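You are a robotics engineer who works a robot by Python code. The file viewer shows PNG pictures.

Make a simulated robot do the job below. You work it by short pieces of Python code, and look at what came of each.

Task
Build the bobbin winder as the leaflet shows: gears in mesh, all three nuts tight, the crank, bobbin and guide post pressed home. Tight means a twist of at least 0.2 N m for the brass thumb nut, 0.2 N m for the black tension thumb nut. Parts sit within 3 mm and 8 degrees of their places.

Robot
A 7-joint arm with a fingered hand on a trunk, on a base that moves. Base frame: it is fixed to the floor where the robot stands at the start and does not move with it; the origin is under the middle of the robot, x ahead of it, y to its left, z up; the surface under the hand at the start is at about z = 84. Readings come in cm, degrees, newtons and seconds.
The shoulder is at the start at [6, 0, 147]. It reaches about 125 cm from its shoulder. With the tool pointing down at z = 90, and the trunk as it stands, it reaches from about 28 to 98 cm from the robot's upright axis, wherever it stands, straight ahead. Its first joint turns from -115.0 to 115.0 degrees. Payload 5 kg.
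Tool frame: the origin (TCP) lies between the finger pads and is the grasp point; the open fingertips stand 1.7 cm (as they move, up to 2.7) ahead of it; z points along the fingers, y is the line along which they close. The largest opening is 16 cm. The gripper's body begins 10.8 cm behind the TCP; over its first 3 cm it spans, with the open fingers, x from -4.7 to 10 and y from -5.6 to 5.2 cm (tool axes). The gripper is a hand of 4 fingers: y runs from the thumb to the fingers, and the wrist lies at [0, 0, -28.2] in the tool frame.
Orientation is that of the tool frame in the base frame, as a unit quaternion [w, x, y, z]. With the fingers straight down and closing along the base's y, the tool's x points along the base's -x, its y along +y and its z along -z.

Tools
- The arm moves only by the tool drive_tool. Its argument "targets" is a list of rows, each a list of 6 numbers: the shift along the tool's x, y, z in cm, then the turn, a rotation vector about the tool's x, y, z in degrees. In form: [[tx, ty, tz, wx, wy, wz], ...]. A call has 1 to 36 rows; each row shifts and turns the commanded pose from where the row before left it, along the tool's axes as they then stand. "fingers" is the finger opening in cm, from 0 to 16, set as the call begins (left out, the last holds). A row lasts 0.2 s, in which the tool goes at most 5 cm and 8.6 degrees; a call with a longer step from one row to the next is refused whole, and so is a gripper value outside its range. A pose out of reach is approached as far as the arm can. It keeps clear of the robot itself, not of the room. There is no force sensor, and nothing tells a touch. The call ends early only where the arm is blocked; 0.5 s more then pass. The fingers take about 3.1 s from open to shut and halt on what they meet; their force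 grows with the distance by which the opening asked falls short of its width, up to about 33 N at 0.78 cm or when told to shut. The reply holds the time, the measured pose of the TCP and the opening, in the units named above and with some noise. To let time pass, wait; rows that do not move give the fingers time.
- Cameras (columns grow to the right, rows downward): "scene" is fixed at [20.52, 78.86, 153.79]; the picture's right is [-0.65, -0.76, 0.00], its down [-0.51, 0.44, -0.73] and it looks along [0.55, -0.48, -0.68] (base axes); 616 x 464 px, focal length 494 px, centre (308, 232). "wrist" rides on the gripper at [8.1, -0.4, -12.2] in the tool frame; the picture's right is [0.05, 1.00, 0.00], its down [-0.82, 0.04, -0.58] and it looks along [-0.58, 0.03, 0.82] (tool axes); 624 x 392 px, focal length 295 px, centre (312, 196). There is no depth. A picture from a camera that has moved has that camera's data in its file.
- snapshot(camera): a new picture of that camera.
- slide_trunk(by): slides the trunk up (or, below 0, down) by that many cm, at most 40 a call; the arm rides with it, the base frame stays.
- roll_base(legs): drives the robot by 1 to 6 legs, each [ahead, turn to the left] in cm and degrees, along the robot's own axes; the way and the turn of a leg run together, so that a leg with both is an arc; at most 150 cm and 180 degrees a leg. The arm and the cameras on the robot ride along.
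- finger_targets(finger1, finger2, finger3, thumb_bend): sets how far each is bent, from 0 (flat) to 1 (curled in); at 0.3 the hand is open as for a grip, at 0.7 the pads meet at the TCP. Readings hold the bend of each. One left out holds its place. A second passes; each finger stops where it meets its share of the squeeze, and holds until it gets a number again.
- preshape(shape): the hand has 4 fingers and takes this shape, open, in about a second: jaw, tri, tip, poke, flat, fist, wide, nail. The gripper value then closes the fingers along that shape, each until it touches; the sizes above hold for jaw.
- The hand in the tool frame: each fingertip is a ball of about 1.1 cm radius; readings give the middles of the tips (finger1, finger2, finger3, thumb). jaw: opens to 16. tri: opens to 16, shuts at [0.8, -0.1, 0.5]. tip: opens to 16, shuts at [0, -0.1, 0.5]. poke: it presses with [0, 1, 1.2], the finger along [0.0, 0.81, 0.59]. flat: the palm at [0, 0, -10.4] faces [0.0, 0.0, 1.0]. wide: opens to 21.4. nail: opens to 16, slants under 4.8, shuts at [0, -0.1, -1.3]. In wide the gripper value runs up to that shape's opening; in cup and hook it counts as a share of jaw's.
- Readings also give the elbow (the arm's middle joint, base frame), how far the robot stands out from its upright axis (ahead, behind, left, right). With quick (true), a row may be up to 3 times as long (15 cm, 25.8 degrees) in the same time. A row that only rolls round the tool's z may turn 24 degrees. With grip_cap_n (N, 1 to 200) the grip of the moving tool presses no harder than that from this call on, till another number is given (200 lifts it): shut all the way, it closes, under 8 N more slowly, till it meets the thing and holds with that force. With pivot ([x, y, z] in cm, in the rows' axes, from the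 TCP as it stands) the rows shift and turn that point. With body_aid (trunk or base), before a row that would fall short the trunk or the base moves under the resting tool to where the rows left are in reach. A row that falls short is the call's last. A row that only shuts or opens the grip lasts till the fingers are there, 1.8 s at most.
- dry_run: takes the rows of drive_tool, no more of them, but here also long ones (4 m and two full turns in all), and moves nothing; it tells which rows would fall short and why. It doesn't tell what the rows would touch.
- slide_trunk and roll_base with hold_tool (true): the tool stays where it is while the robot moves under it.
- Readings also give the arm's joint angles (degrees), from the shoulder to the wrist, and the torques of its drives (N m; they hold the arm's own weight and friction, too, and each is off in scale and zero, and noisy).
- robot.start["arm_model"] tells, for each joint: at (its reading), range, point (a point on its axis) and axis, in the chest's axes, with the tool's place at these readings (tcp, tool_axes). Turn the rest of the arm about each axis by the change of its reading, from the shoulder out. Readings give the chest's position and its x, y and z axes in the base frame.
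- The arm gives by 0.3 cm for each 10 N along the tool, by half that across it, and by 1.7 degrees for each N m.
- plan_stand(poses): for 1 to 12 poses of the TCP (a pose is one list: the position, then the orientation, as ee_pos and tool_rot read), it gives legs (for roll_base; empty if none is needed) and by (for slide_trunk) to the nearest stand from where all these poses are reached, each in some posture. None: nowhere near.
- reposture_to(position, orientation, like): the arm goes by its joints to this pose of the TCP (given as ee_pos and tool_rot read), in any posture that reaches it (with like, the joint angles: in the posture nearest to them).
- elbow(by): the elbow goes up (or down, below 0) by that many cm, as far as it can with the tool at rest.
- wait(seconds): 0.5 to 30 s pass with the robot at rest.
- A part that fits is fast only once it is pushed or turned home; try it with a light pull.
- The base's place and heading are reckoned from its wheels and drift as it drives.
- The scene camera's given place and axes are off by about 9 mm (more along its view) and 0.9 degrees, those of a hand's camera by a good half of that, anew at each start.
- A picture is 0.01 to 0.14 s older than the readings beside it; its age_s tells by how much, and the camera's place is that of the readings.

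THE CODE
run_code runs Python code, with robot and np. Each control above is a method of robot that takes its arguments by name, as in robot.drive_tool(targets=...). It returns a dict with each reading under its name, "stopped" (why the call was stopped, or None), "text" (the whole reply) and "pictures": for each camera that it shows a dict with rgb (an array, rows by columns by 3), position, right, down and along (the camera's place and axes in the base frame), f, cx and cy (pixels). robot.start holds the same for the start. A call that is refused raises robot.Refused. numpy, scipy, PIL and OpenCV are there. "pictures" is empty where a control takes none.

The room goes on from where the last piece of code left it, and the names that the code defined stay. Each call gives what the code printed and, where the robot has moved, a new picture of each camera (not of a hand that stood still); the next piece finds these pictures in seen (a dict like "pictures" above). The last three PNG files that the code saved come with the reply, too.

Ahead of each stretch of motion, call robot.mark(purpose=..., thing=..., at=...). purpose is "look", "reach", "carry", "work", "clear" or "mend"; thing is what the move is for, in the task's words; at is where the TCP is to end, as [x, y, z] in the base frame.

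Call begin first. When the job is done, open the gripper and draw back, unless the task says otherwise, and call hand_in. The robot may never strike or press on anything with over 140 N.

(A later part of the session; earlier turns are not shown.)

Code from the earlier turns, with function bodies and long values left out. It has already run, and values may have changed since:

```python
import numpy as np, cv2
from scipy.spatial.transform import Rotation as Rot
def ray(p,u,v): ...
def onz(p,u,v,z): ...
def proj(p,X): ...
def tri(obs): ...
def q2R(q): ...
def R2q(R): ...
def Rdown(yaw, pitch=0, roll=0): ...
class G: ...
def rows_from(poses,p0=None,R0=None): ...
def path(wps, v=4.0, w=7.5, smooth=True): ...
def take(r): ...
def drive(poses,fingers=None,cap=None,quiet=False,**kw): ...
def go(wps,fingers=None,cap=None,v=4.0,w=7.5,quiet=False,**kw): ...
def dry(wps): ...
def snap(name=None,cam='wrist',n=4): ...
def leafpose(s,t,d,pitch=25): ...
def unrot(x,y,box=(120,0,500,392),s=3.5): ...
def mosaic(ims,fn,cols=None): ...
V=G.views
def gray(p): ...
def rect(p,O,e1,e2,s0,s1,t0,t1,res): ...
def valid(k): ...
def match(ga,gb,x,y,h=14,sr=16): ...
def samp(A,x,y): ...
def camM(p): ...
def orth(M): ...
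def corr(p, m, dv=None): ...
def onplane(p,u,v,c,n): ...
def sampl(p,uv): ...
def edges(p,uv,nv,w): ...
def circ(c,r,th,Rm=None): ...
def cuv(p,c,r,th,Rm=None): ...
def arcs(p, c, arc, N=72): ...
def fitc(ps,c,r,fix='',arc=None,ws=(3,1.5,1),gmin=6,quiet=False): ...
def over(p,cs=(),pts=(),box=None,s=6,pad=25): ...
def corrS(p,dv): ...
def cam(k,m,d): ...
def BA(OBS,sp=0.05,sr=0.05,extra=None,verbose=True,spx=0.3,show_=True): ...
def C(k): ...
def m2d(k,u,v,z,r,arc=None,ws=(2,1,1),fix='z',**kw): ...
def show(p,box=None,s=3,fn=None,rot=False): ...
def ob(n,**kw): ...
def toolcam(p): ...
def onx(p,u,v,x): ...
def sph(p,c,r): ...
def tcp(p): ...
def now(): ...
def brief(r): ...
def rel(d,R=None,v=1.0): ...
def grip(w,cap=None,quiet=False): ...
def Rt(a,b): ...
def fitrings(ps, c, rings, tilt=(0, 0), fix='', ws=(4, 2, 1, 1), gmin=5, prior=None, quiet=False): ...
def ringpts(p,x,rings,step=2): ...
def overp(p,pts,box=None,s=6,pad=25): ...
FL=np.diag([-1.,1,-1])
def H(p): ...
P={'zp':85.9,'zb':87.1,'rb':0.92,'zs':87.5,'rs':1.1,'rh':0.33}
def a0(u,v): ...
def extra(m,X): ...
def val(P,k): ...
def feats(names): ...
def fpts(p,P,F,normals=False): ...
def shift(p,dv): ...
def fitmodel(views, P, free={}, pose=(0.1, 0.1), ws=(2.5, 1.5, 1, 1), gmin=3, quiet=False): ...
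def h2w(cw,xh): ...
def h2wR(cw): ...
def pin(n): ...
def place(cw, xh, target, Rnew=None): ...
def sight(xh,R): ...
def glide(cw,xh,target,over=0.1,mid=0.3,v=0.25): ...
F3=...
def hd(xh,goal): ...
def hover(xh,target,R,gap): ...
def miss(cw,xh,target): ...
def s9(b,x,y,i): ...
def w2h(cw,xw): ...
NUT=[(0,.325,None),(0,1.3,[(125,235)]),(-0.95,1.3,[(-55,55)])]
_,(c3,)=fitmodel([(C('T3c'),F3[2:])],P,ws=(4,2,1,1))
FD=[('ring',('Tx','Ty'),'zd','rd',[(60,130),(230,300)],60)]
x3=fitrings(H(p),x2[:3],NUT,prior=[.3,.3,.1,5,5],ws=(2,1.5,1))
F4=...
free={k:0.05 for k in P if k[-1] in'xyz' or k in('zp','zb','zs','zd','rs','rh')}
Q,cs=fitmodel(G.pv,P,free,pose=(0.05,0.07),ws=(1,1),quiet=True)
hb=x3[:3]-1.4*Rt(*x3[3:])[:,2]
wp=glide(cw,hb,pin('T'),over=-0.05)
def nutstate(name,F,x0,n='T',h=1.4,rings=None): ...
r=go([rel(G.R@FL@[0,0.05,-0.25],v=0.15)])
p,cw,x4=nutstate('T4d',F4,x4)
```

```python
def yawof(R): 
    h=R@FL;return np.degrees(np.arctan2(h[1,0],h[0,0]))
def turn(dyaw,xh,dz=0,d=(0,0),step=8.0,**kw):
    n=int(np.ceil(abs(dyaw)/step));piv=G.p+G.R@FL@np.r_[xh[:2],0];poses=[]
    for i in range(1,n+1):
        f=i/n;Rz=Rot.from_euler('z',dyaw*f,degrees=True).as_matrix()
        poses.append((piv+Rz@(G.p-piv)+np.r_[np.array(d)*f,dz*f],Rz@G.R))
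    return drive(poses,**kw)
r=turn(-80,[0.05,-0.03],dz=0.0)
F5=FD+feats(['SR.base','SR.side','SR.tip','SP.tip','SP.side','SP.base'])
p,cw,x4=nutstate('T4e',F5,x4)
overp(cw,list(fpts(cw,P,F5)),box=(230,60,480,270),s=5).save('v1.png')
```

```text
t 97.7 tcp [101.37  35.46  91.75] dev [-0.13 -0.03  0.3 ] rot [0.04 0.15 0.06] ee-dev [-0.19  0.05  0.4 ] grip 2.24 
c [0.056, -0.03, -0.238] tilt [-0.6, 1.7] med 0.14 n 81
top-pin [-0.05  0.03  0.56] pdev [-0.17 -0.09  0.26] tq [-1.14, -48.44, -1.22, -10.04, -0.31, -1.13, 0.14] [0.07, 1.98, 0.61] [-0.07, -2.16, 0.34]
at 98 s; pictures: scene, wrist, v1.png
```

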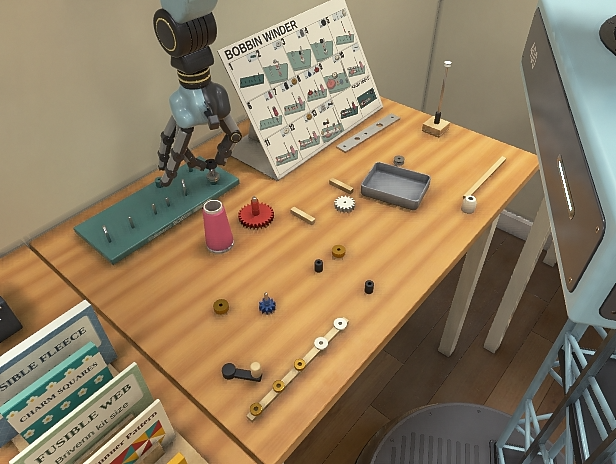

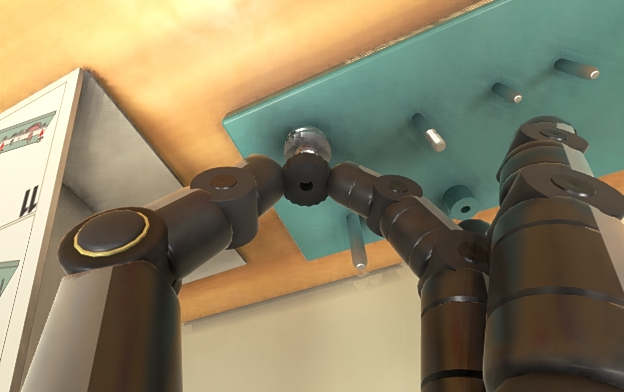

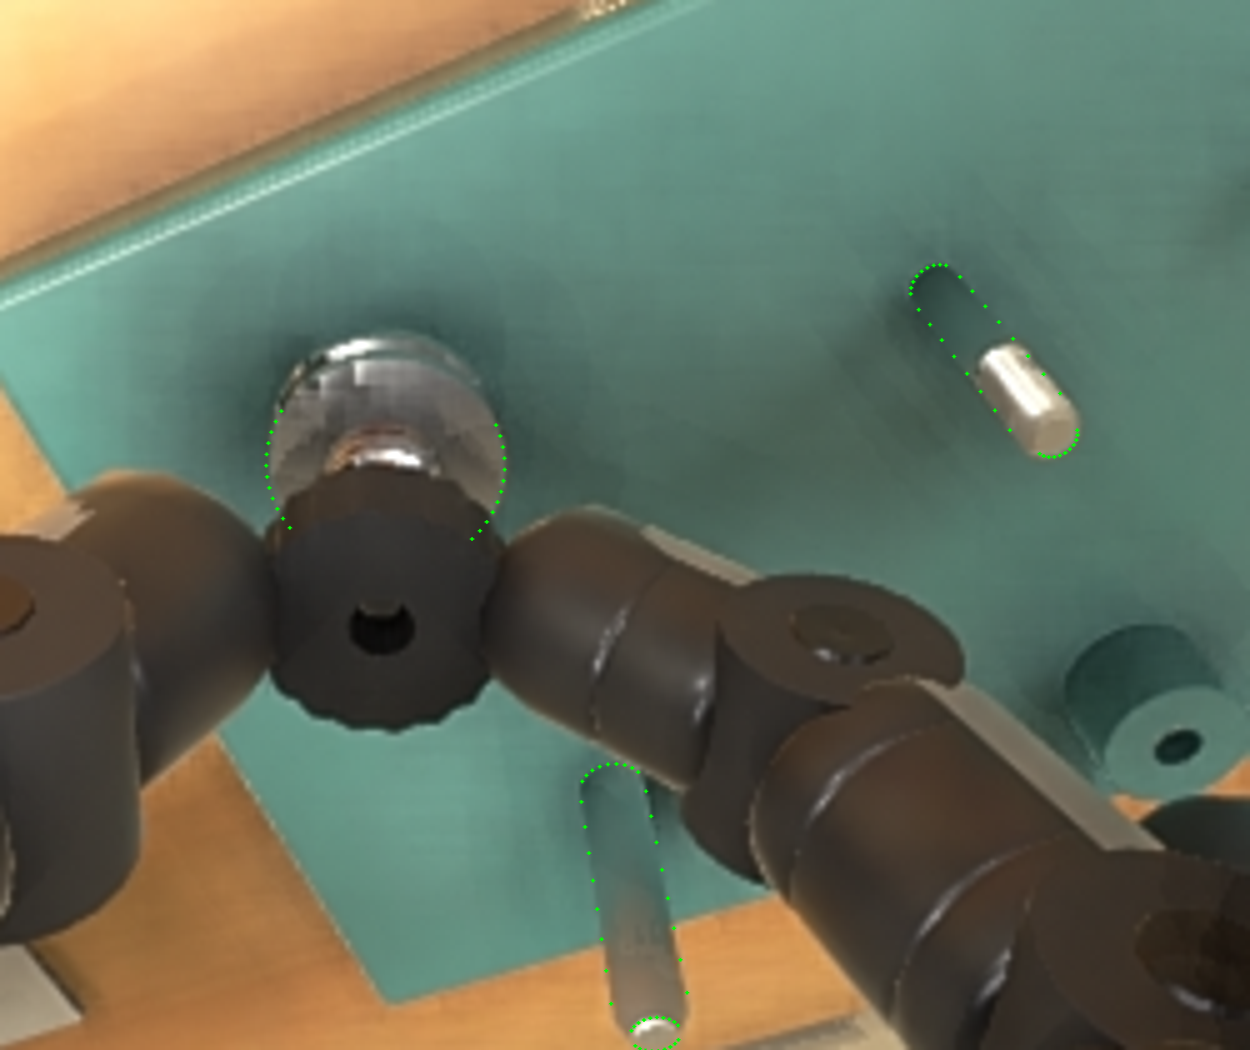

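```python
def knurl(p,x,r=1.3,dz=0,arc=(130,230),plot=False):
    ph=H(p);th=arcs(ph,x[:3],[arc],N=360);uv,n=cuv(ph,x[:3]+[0,0,dz],r,th,Rt(*x[3:]));ed,g=edges(ph,uv,n,1.5);e=np.sum((ed-uv)*n,1);e-=np.polyval(np.polyfit(th,e,2),th)
    best=[(abs(np.mean(e*np.exp(-1j*N*th))),N,np.degrees(-np.angle(np.mean(e*np.exp(-1j*N*th))))/N) for N in range(12,40)]
    return max(best),{N:(round(a,2),round(f,1)) for a,N,f in best if N in(18,20,24)}
for k in('T4a','T4c','T4d','T4e'):
    xx=fitrings(H(k),x4[:3],NUT,prior=[.3,.3,.15,5,5],ws=(2,1,1),quiet=True);print(k,knurl(V[k],xx))
r=turn(-125,[0.03,-0.03],dz=-0.04)
p,cw,x4=nutstate('T4f',FD,x4);print(knurl(p,x4),r['joint angles'])
show(p,(250,110,370,220),7,'v1.png');
```

```text
T4a ((np.float64(0.22081808189630864), 18, np.float64(-9.231530360814595)), {18: (np.float64(0.22), np.float64(-9.2)), 20: (np.float64(0.13), np.float64(-8.0)), 24: (np.float64(0.03), np.float64(2.8))})
T4c ((np.float64(0.17336700320928936), 18, np.float64(9.741409502975136)), {18: (np.float64(0.17), np.float64(9.7)), 20: (np.float64(0.1), np.float64(8.8)), 24: (np.float64(0.01), np.float64(0.4))})
T4d ((np.float64(0.1792555788967833), 18, np.float64(9.517755403355272)), {18: (np.float64(0.18), np.float64(9.5)), 20: (np.float64(0.12), np.float64(8.4)), 24: (np.float64(0.03), np.float64(2.9))})
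T4e ((np.float64(0.20516452511177408), 18, np.float64(9.681019095271438)), {18: (np.float64(0.21), np.float64(9.7)), 20: (np.float64(0.15), np.float64(8.9)), 24: (np.float64(0.05), np.float64(-0.4))})
t 101.2 tcp [101.51  35.4   91.75] dev [-0.04 -0.04  0.34] rot [ 0.05 -0.07  0.08] ee-dev [0.04 0.12 0.27] grip 2.24 
c [0.094, -0.049, -0.346] tilt [0.4, -0.4] med 0.17 n 87
top-pin [-0.03 -0.04  0.45] pdev [-0.07 -0.14  0.3 ] tq [0.2, -44.72, -8.34, -6.63, -0.62, -0.25, -0.05] [0.07, 1.98, 0.61] [-0.07, -2.16, 0.34]
((np.float64(0.1796478709196255), 18, np.float64(9.385339029095718)), {18: (np.float64(0.18), np.float64(9.4)), 20: (np.float64(0.11), np.float64(8.9)), 24: (np.float64(0.03), np.float64(-0.7))}) [14.1, 73.7, -23.6, 83.9, 46.1, 32.1, 28.0]
at 101 s; pictures: scene, wrist, v1.png
```

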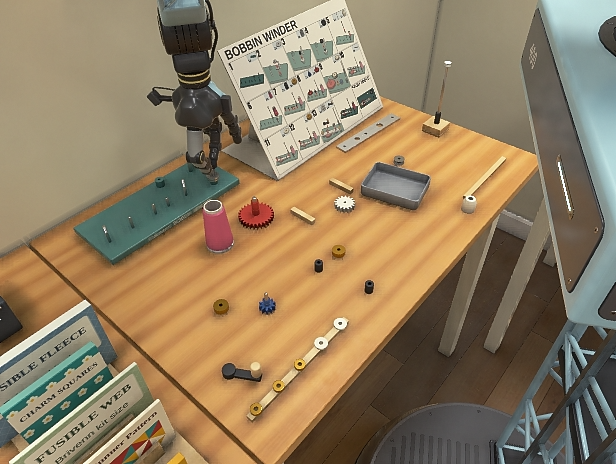

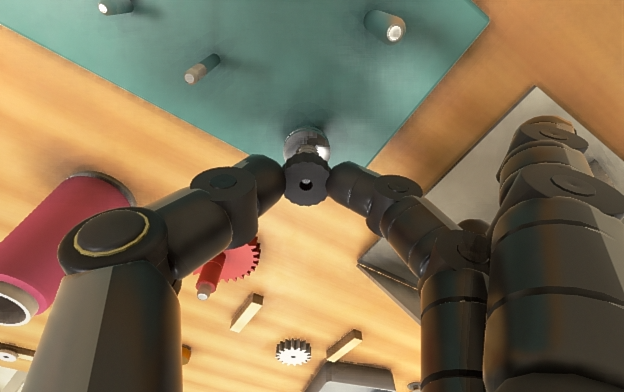

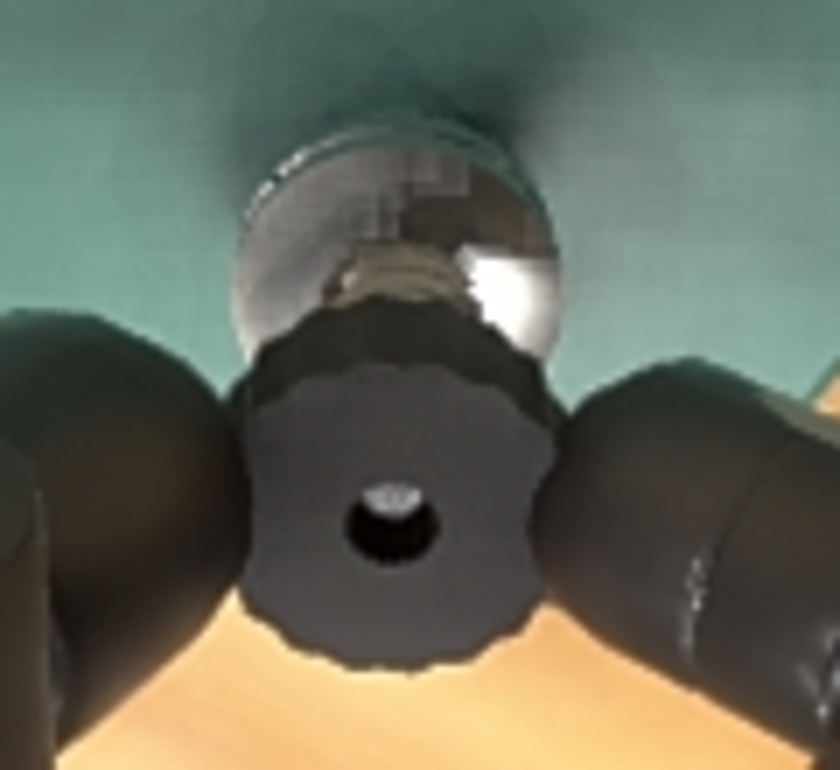

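```python
cE=C('T4e');print('strut',onz(cE,62,185,84.3),onz(cE,110,203,84.3))
def roll(dyaw,step=20,ease=True):
    n=int(np.ceil(abs(dyaw)/step));f=np.arange(1,n+1)/n
    if ease and n>2:
        wts=np.r_[0.5,np.ones(n-1),0.5];f=np.cumsum(wts)/wts.sum()
    return [(G.p.copy(),Rot.from_euler('z',dyaw*a,degrees=True).as_matrix()@G.R) for a in f]
def rewind(yaw,d=(0,0,0),w=3.6):
    drive([(G.p.copy(),G.R.copy())],fingers=w,quiet=True)
    dy=(yaw-yawof(G.R))%360;ps=roll(dy,22)
    if np.any(d):ps.append((G.p+np.array(d),ps[-1][1]))
    return drive(ps,quiet=True)
print(G.p)
r=rewind(65,d=(0,0.02,-0.12))
p,cw,x4=nutstate('T4g',F4,x4);k0=knurl(p,x4);print(k0[1][18])
r=grip(0,cap=14)
r=drive([(G.p+[0,0,-0.06],G.R)]+[(q+[0,0,-0.06],R_) for q,R_ in roll(-210,14)])
F6=FD+feats(['SR.base','SR.side','SR.tip','SP.tip','SP.base','PB.base','PB.tip'])
p,cw,x4=nutstate('T4h',F6,x4);print(knurl(p,x4)[1][18],r['joint angles'])
mosaic([show(V['T4g'],(250,110,370,220),7),show(p,(250,110,370,220),7)],'v1.png')
```

```text
strut [100.47  15.58  84.3 ] [103.02  18.02  84.3 ]
[101.56  35.44  91.4 ]
c [-0.047, -0.117, 0.076] tilt [0.3, 0.2] med 0.20 n 84
top-pin [-0.02 -0.05  0.5 ] pdev [-0.25 -0.09  0.04] tq [-2.28, -49.5, 4.02, -8.98, -0.14, -0.36, 0.18] [-0.02, 2.83, 0.63] [-0.02, -3.09, 0.44]
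(np.float64(0.21), np.float64(-0.8))
t 107.0 tcp [101.44  35.36  91.34] dev [-0.12 -0.1   0.05] rot [ 0.13 -0.2  -0.08] ee-dev [-0.22  0.02  0.07] grip 2.43 
tips [-0.07, 1.94, 0.55] [0.0, -2.39, 0.33]
t 110.8 tcp [101.49  35.28  91.33] dev [-0.07 -0.18  0.11] rot [-0.05  0.16 -0.6 ] ee-dev [-0.03  0.03  0.12] grip 2.25 
c [-0.026, -0.115, -0.021] tilt [-0.1, -0.1] med 0.18 n 87
top-pin [0.01 0.01 0.39] pdev [-0.09 -0.24  0.09] tq [0.76, -48.5, -10.16, -6.72, -0.5, -0.09, 0.03] [-0.07, 1.94, 0.55] [0.0, -2.39, 0.33]
(np.float64(0.18), np.float64(4.3)) [13.5, 74.3, -24.7, 83.6, 47.5, 33.0, 27.8]
at 111 s; pictures: scene, wrist, v1.png
```

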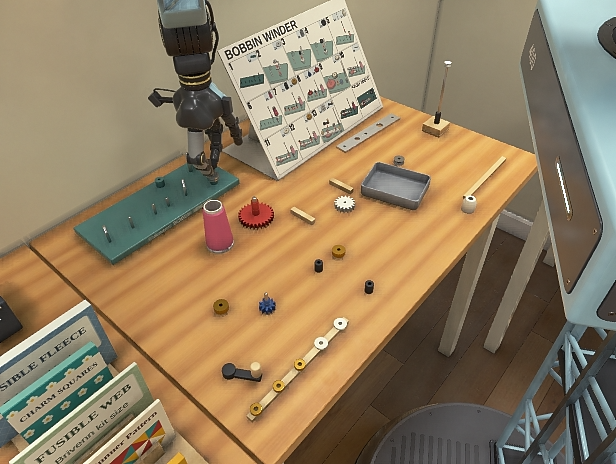

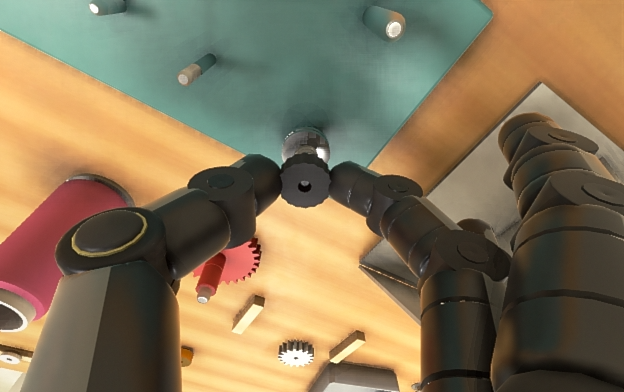

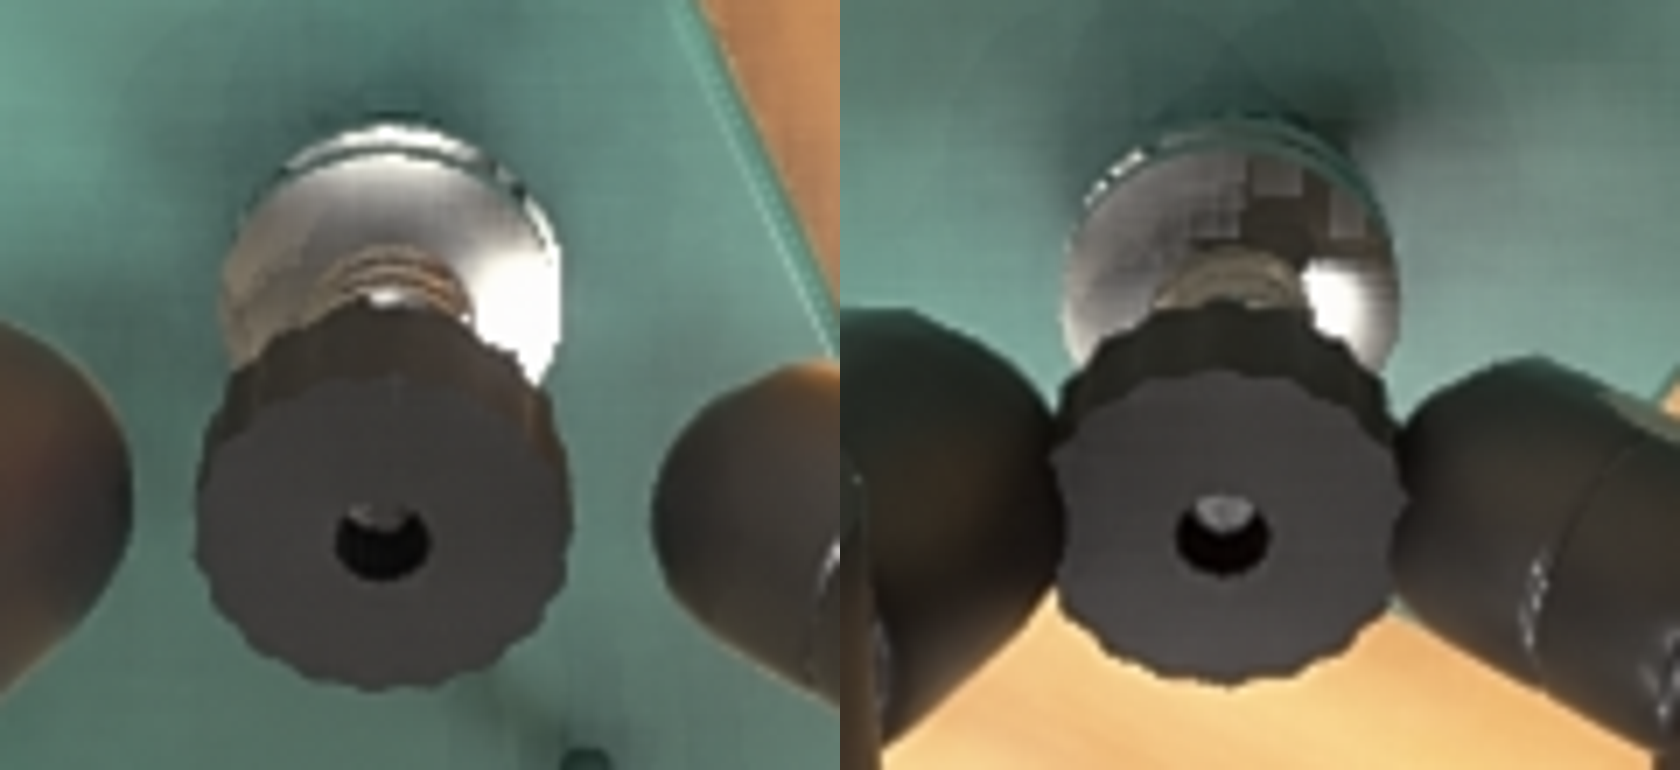

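```python
def stroke(name,y0,y1,Fa,Fb,x4,n='T',cap=14,d=(0,0,-0.05),dz=-0.05,step=14,rings=None,w=3.6):
    rewind(y0,d=d,w=w)
    r=drive([(G.p.copy(),G.R.copy())],fingers=0,cap=cap,quiet=True)
    p,cw,x=nutstate(name+'a',Fa,x4,n,rings=rings);print('  phase',knurl(p,x)[1][18])
    r=drive([(G.p+[0,0,dz],G.R)]+[(q+[0,0,dz],R_) for q,R_ in roll(y1-y0,step)])
    p,cw,x=nutstate(name+'b',Fb,x,n,rings=rings);print('  phase',knurl(p,x)[1][18],r['fingertips'][0],r['fingertips'][2])
    c0_=C(p);print('  view turn',Rot.from_matrix(camM(cw)@camM(c0_).T).as_rotvec(degrees=True),'shift',cw['position']-c0_['position'])
    mosaic([show(V[name+'a'],(250,110,370,220),6),show(p,(250,110,370,220),6)],'v1.png');return x
x4=stroke('T4i',65,-145,F4,F6,x4,d=(0.03,0,-0.05))
```

```text
c [-0.094, -0.139, -0.001] tilt [-0.8, -0.3] med 0.18 n 86
top-pin [-0.01 -0.02  0.4 ] pdev [-0.27 -0.01  0.13] tq [-2.01, -50.54, 3.48, -9.89, -0.22, -0.49, 0.03] [-0.01, 1.9, 0.62] [-0.03, -2.29, 0.44]
  phase (np.float64(0.19), np.float64(-6.5))
t 120.2 tcp [101.49  35.28  91.37] dev [-0.1  -0.18  0.25] rot [ 0.01  0.12 -0.03] ee-dev [-0.07 -0.04  0.05] grip 2.07 
c [-0.055, -0.1, -0.023] tilt [-0.1, 0.1] med 0.20 n 87
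top-pin [0.02 0.01 0.34] pdev [-0.14 -0.25  0.14] tq [-2.78, -49.95, -9.02, -8.64, 0.01, -0.19, 0.02] [-0.01, 1.9, 0.62] [-0.03, -2.35, 0.25]
  phase (np.float64(0.19), np.float64(-3.2)) [3.03, 9.98, 0.29] [-3.03, 10.85, -0.05]
  view turn [0.04 0.08 0.03] shift [-0.03 -0.07 -0.11]
at 120 s; pictures: scene, wrist, v1.png
```

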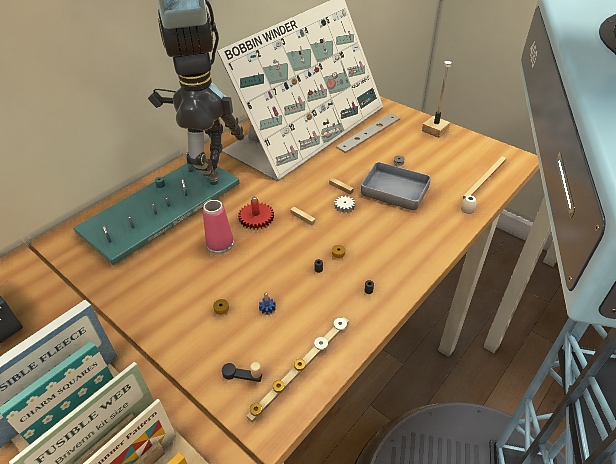

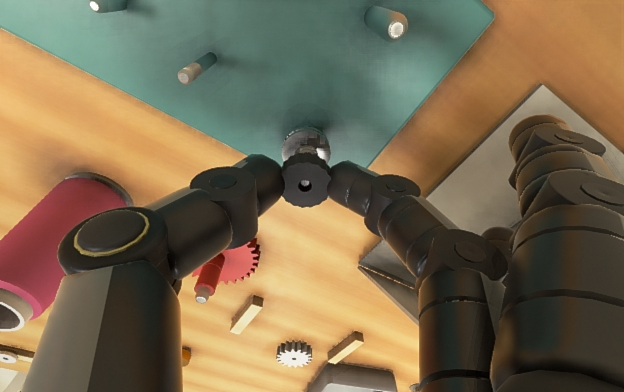

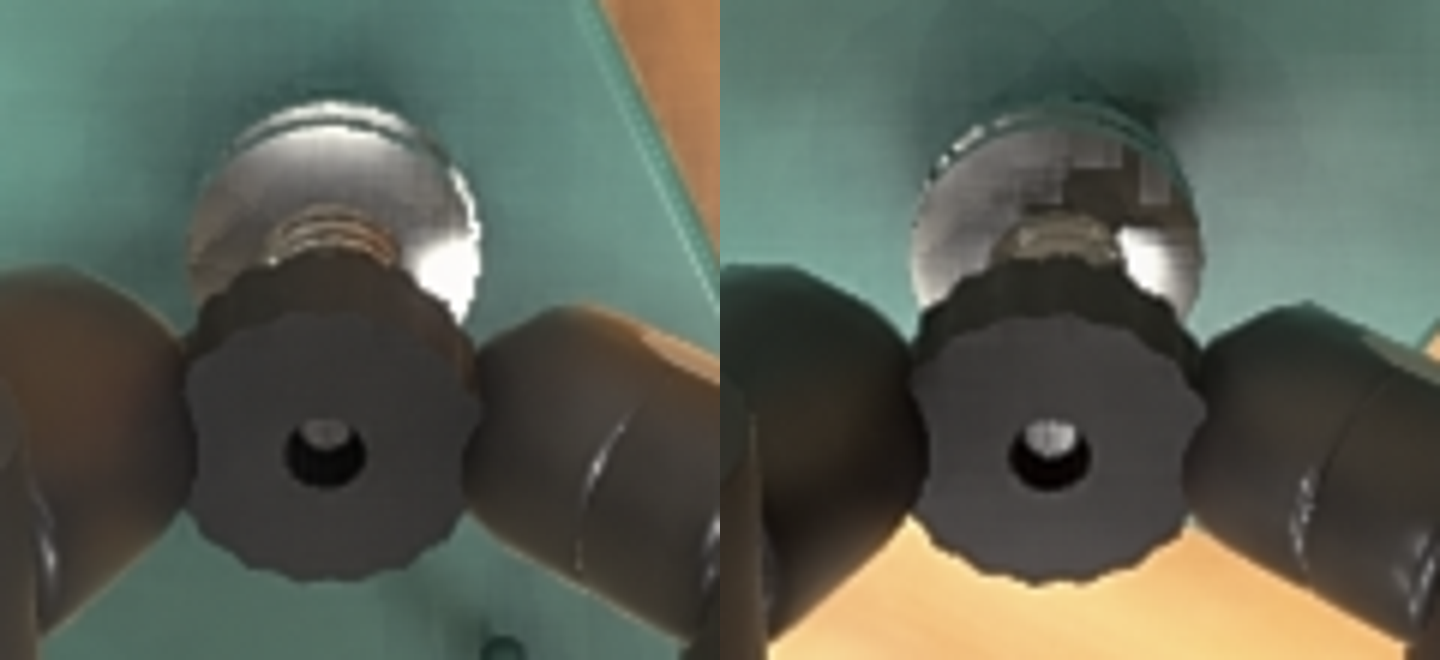

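```python
def stroke(name,y0,y1,Fa,Fb,x4,n='T',cap=14,d=(0,0,-0.05),dz=-0.03,step=14,rings=None,w=3.6,N=18):
    rewind(y0,d=d,w=w)
    r=drive([(G.p.copy(),G.R.copy())],fingers=0,cap=cap,quiet=True)
    pa,cwa,xa=nutq(name+'a',Fa,x4,rings);ka=knurl(pa,xa)[1][N][1];ta=r['joint torques'][6]
    r=drive([(G.p+[0,0,dz],G.R)]+[(q+[0,0,dz],R_) for q,R_ in roll(y1-y0,step)],quiet=True)
    p,cw,x=nutq(name+'b',Fb,xa,rings);kb=knurl(p,x)[1][N][1];per=360/N;sl=(kb-ka+per/2)%per-per/2
    lag=Rot.from_matrix(tcp(p)[1]@G.R.T).as_rotvec(degrees=True)[2];vt=Rot.from_matrix(camM(cw)@camM(C(p)).T).as_rotvec(degrees=True)[2]
    print(name,'t',r['clock'],'nut a',xa[:3],'b',x[:3],'top %.2f -> %.2f'%((h2w(cwa,xa[:3])-pin(n))[2],(h2w(cw,x[:3])-pin(n))[2]),'slip %.1f'%sl,'tq7',ta,r['joint torques'][6],'lag %.2f'%lag,'plate turn %.2f'%vt,'tipsx',r['fingertips'][1][0],r['fingertips'][3][0],r['stopped'] or '')
    G.tight=abs(sl)>6 or abs(r['joint torques'][6])>0.16 or bool(r['stopped']) or abs(r['fingertips'][1][0]-r['fingertips'][3][0])>0.3
    return x
def nutq(name,F,x0,rings=None):
    p=snap(name,n=4);_,(cw,)=fitmodel([(C(p),F)],P,ws=(3,2,1,1),quiet=True)
    x=fitrings(H(p),x0[:3],rings or NUT,tilt=(0,0),prior=[.3,.3,.15,2,2],ws=(3,1.5,1,1),quiet=True);return p,cw,x
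names=[]
for i in range(3):
    nm='T4j%d'%i;x4=stroke(nm,65,-145,F4,F6,x4,d=(0,0,-0.04));names.append(nm+'b')
    if G.tight:break
mosaic([show(V[k],(265,135,345,215),6) for k in names],'v1.png')
```

```text
T4j0 t 130.0 nut a [ 0.04 -0.1   0.05] b [ 0.02 -0.1  -0.03] top 0.37 -> 0.28 slip -2.5 tq7 0.06 0.06 lag -0.41 plate turn -0.07 tipsx 0.04 -0.07 
T4j1 t 139.7 nut a [ 0.08 -0.1   0.11] b [-0.04 -0.05  0.05] top 0.28 -> 0.24 slip -7.5 tq7 0.06 0.05 lag -0.10 plate turn -0.01 tipsx -0.02 0.04
at 140 s; pictures: scene, wrist, v1.png
```

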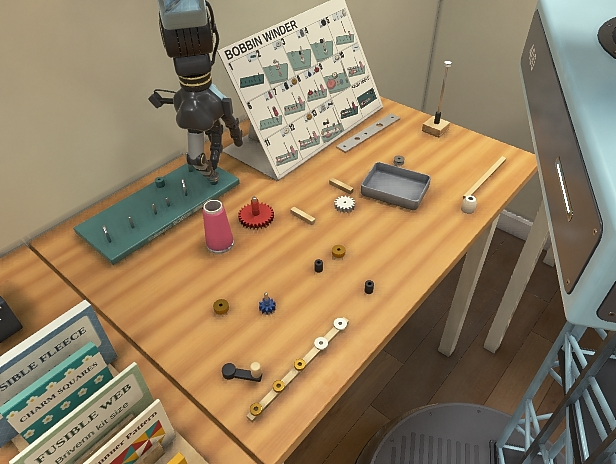

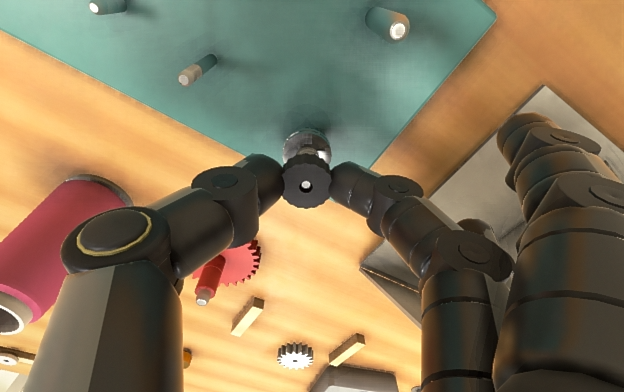

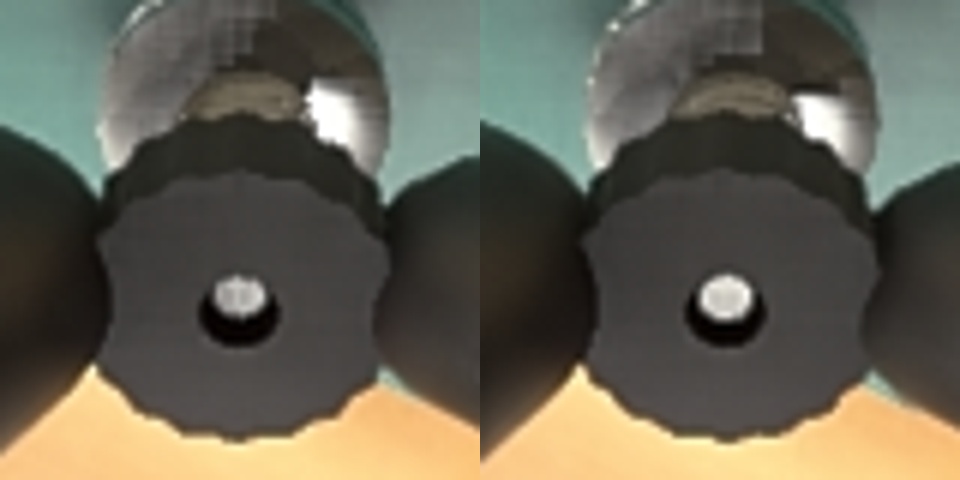

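```python
def tipdepth(k,x,z0):
    ph=H(k);a=fitc(ph,x[:3],.325,fix='zr',arc=[(110,250)],ws=(1.5,1),quiet=True) if False else np.r_[x[:3],0]
    b=fitc(ph,a[:3]-[0,0,z0],0.21,fix='xyr',arc=[(130,230)],ws=(1.5,1,1),quiet=True);return a[2]-b[2]
for k,z0 in(('T4f',.48),('T4h',.4),('T4ib',.34),('T4j0b',.28),('T4j1b',.23)):
    xx=fitrings(H(k),x4[:3],NUT,prior=[.3,.3,.15,2,2],ws=(3,1.5,1,1),quiet=True);print(k,round(tipdepth(k,xx,z0),3),knurl(V[k],xx)[1][18][1])
dep=tipdepth('T4j1b',x4,.23);names=[]
for i in range(4):
    nm='T4k%d'%i;x4=stroke(nm,65,-145,F4,F6,x4,d=(0,0,-0.03));names.append(nm+'b')
    dn=tipdepth(nm+'b',x4,dep-0.04);print('  depth %.3f'%dn,G.last['joint torques'])
    stop=dep-dn<0.035 or abs(G.last['joint torques'][6])>0.16 or G.last['stopped'];dep=dn
    if stop:break
mosaic([show(V[k],(265,135,345,215),6) for k in names],'v1.png')
```

```text
T4f 0.441 9.4
T4h 0.385 4.3
T4ib 0.326 -3.2
T4j0b 0.276 1.9
T4j1b 0.21 4.0
T4k0 t 149.3 nut a [ 0.08 -0.11  0.2 ] b [ 0.02 -0.06  0.17] top 0.25 -> 0.22 slip -0.4 tq7 0.19 0.2 lag -0.42 plate turn -0.03 tipsx 0.04 -0.04 
  depth 0.168 [-0.67, -48.2, -9.25, -6.66, -0.5, 0.05, 0.2]
at 149 s; pictures: scene, wrist, v1.png
```

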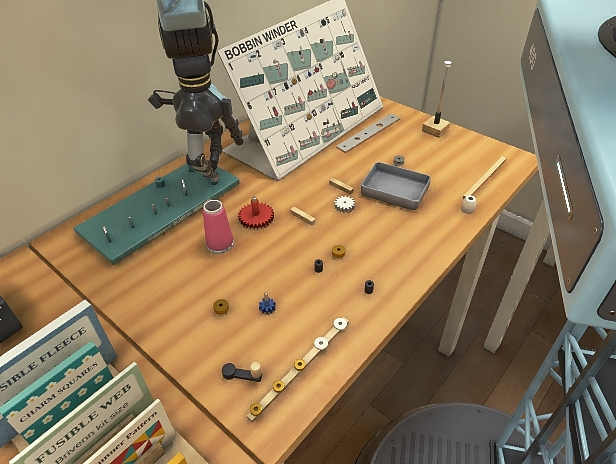

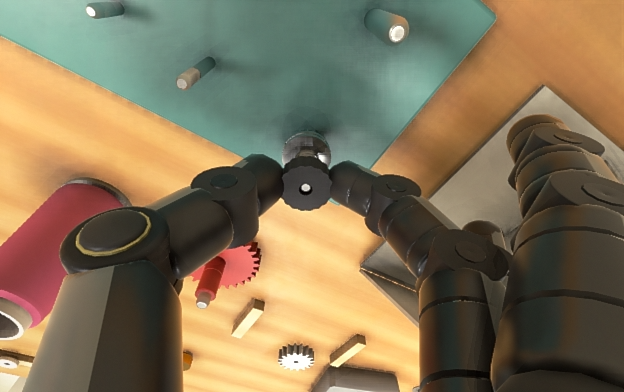

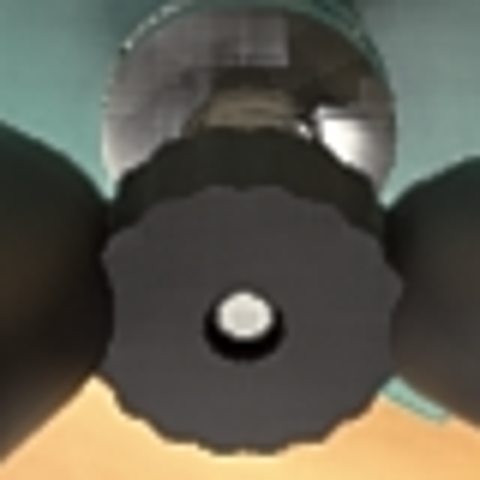

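```python
names=[]
for i in range(3):
    nm='T4l%d'%i;x4=stroke(nm,65,-145,F4,F6,x4,d=(0,0,0.08 if i==0 else -0.02),dz=-0.02);names.append(nm+'b')
    dn=tipdepth(nm+'b',x4,dep-0.04);print('  depth %.3f'%dn,G.last['joint torques'])
    stop=dep-dn<0.035 or abs(G.last['joint torques'][6])>0.28 or G.last['stopped'];dep=dn
    if stop:break
mosaic([show(V[k],(265,135,345,215),6) for k in names],'v1.png')
```

```text
T4l0 t 159.1 nut a [-0.02 -0.08  0.12] b [-0.06 -0.03  0.01] top 0.19 -> 0.13 slip -4.7 tq7 0.13 0.39 lag 0.02 plate turn 0.19 tipsx -0.07 -0.02 
  depth 0.141 [-2.13, -49.21, -6.73, -7.0, 0.07, 0.1, 0.39]
at 159 s; pictures: scene, wrist, v1.png
```

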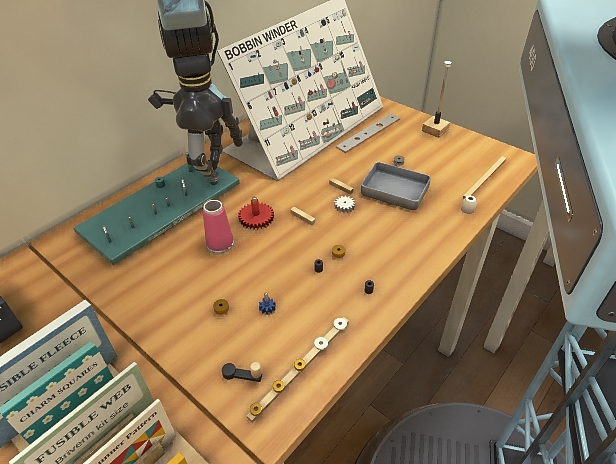

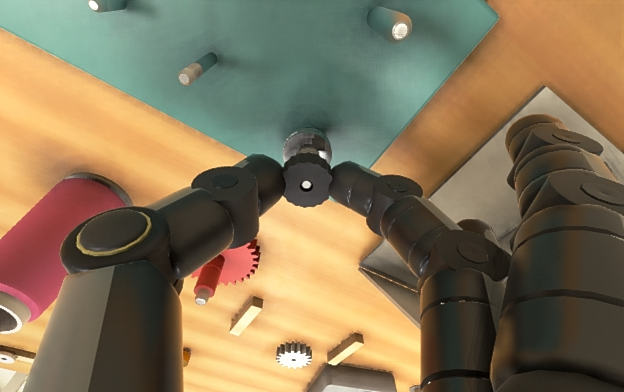

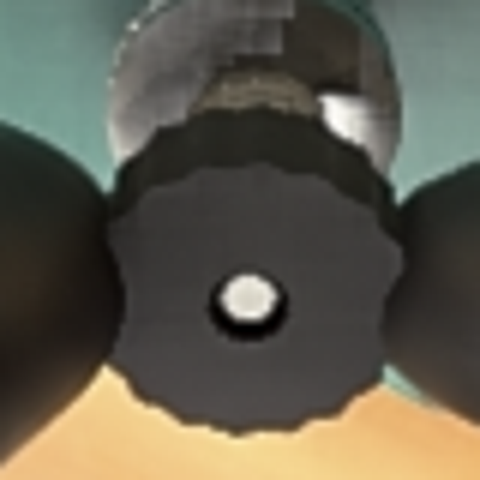

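```python
k0=knurl(V['T4l0b'],x4)[1][18][1]
r=drive(roll(-12,3,ease=False),fingers=0,cap=19);print(r['joint torques'],r['fingertips'])
p,cw,x4=nutq('T4m',F6,x4);print('phase',k0,knurl(p,x4)[1][18][1],'depth',tipdepth('T4m',x4,dep),'plate turn',Rot.from_matrix(camM(cw)@camM(C(p)).T).as_rotvec(degrees=True))
show(p,(265,135,345,215),6,'v1.png');
```

```text
t 160.7 tcp [101.48  35.47  90.95] dev [-0.11  0.01 -0.03] rot [-0.05 -0.07  0.48] ee-dev [-0.12  0.    0.19] grip 2.08 
[-1.0, -50.32, -9.4, -8.2, 0.06, -0.46, 0.45] [[3.03, 9.6, 0.51], [-0.07, 1.95, 0.58], [-3.01, 9.44, 0.45], [0.08, -2.19, 0.28]]
phase -2.0 -2.1 depth 0.14084391790013065 plate turn [-0.05 -0.03 -0.08]
at 161 s; pictures: scene, wrist, v1.png
```

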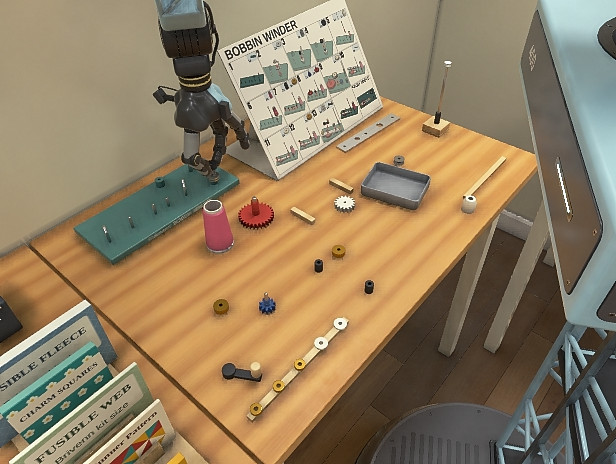

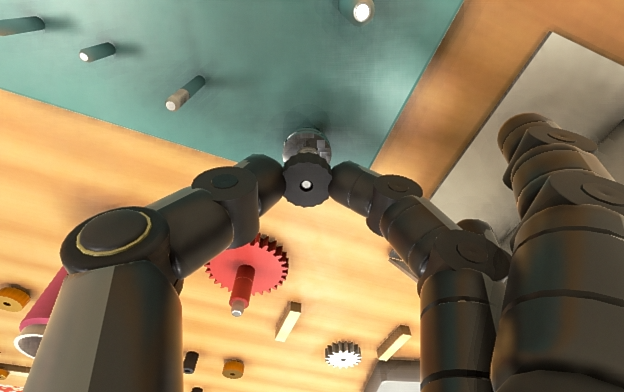

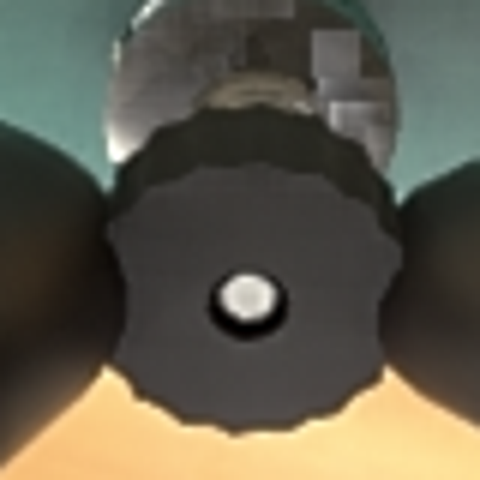

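```python
c1=G.pv[0][0];print('table back edge',onz(c1,300,247.5,84.2),onz(c1,400,252,84.2),'plate back',onz(c1,290,220.5,85.9))
print('scene: edge',onz(C('S'),90+100/8,170+335/8,84.2),onz(C('S'),90+650/8,170+20/8,84.2))
robot.mark(purpose="clear",thing="black tension thumb nut",at=[100,35.5,97])
r=grip(4.2,cap=12)
hol=G.X['holder'];R=Rdown(-20)
r=go([rel([0,0,3],Rdown(-150),v=2),rel([-2,0.5,7],Rdown(-125),v=3)],quiet=True) if False else None
robot.mark(purpose="reach",thing="cone holder",at=[59,0.2,86.3])
r=go([rel([0,0,3],Rdown(-152),v=2),([93,33,100],Rdown(-125)),([66,8,96],Rdown(-45)),(np.r_[hol[:2]+[0.05,0.15],90.6]-G.tdev*[0,0,0.6],R,2.2)])
p=snap('H1a');print(r['fingertips'],r['joint angles'])
c=C(p);a=fitc(H(p),w2h(c,hol),.527,fix='r');a=fitc(H(p),w2h(c,hol),.527,fix='z');a2=fitc(H(p),a[:3],1.0,fix='xyz',arc=[(110,250)]);b=fitc(H(p),a[:3]-[0,0,3],1.4,fix='xyz',arc=[(-70,70)])
over(H(p),[a,a2,b],box=(250,90,370,200),s=7).save('v1.png')
```

```text
table back edge [117.28  37.14  84.2 ] [115.96  48.51  84.2 ] plate back [112.08  35.39  85.9 ]
scene: edge [111.46  57.6   84.2 ] [113.57  39.49  84.2 ]
t 162.4 tcp [101.54  35.38  91.13] dev [-0.05 -0.08  0.15] rot [-0.06  0.01 -0.1 ] ee-dev [-0.14  0.03  0.17] grip 4.23 
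tips [0.02, 3.22, 0.54] [0.04, -3.38, 0.35]
t 167.7 tcp [58.59  0.26 90.89] dev [-0.41 -0.05  0.44] rot [-0.19  0.15 -0.07] ee-dev [-0.39  0.11  0.37] grip 4.23 
[[3.04, 12.47, -1.58], [0.02, 3.22, 0.54], [-3.01, 12.49, -1.48], [0.04, -3.38, 0.35]] [71.7, 64.5, -7.3, 128.7, -26.5, -14.5, -83.7]
c [0.046, -0.032, -3.493] r 0.527 med 0.06 n 72
c [0.168, -0.029, -3.728] r 0.535 med 0.06 n 72
c [0.168, -0.029, -3.728] r 0.994 med 0.11 n 29
c [0.168, -0.029, -6.728] r 1.357 med 0.10 n 29
at 168 s; pictures: scene, wrist, v1.png
```

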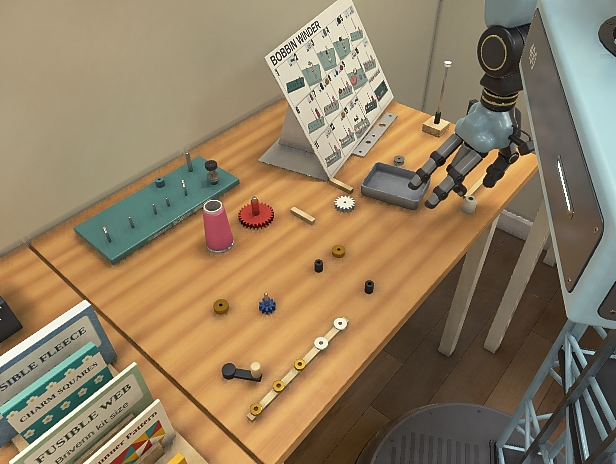

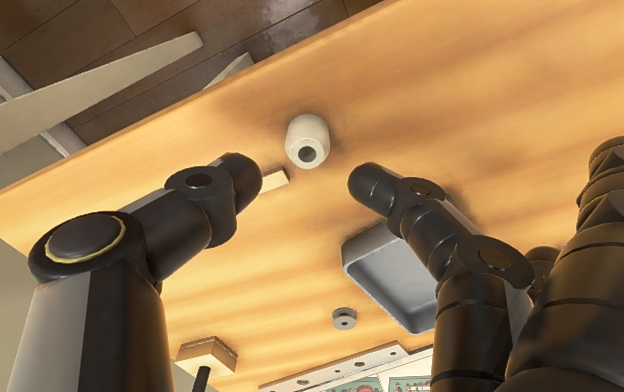

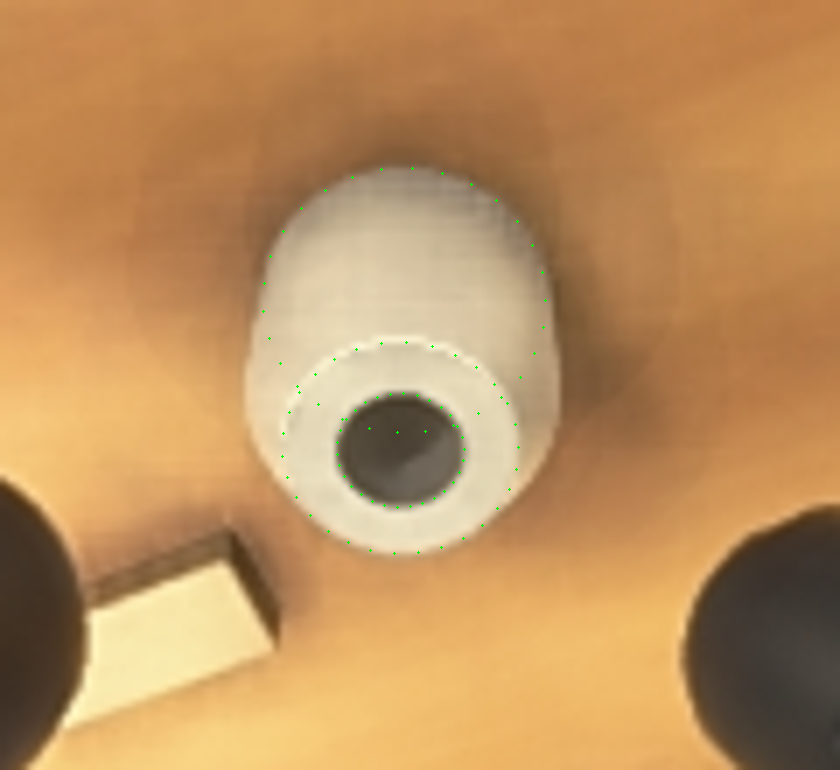

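```python
s2=snap('S2',cam='scene',n=6)
mosaic([show(V['S'],(205,0,455,200),3.9),show(s2,(205,0,455,200),3.9)],'v1.png')
mosaic([show(V['S'],(300,90,420,200),8),show(s2,(300,90,420,200),8)],'v2.png')
```

```text
at 168 s; pictures: v1.png, v2.png
```

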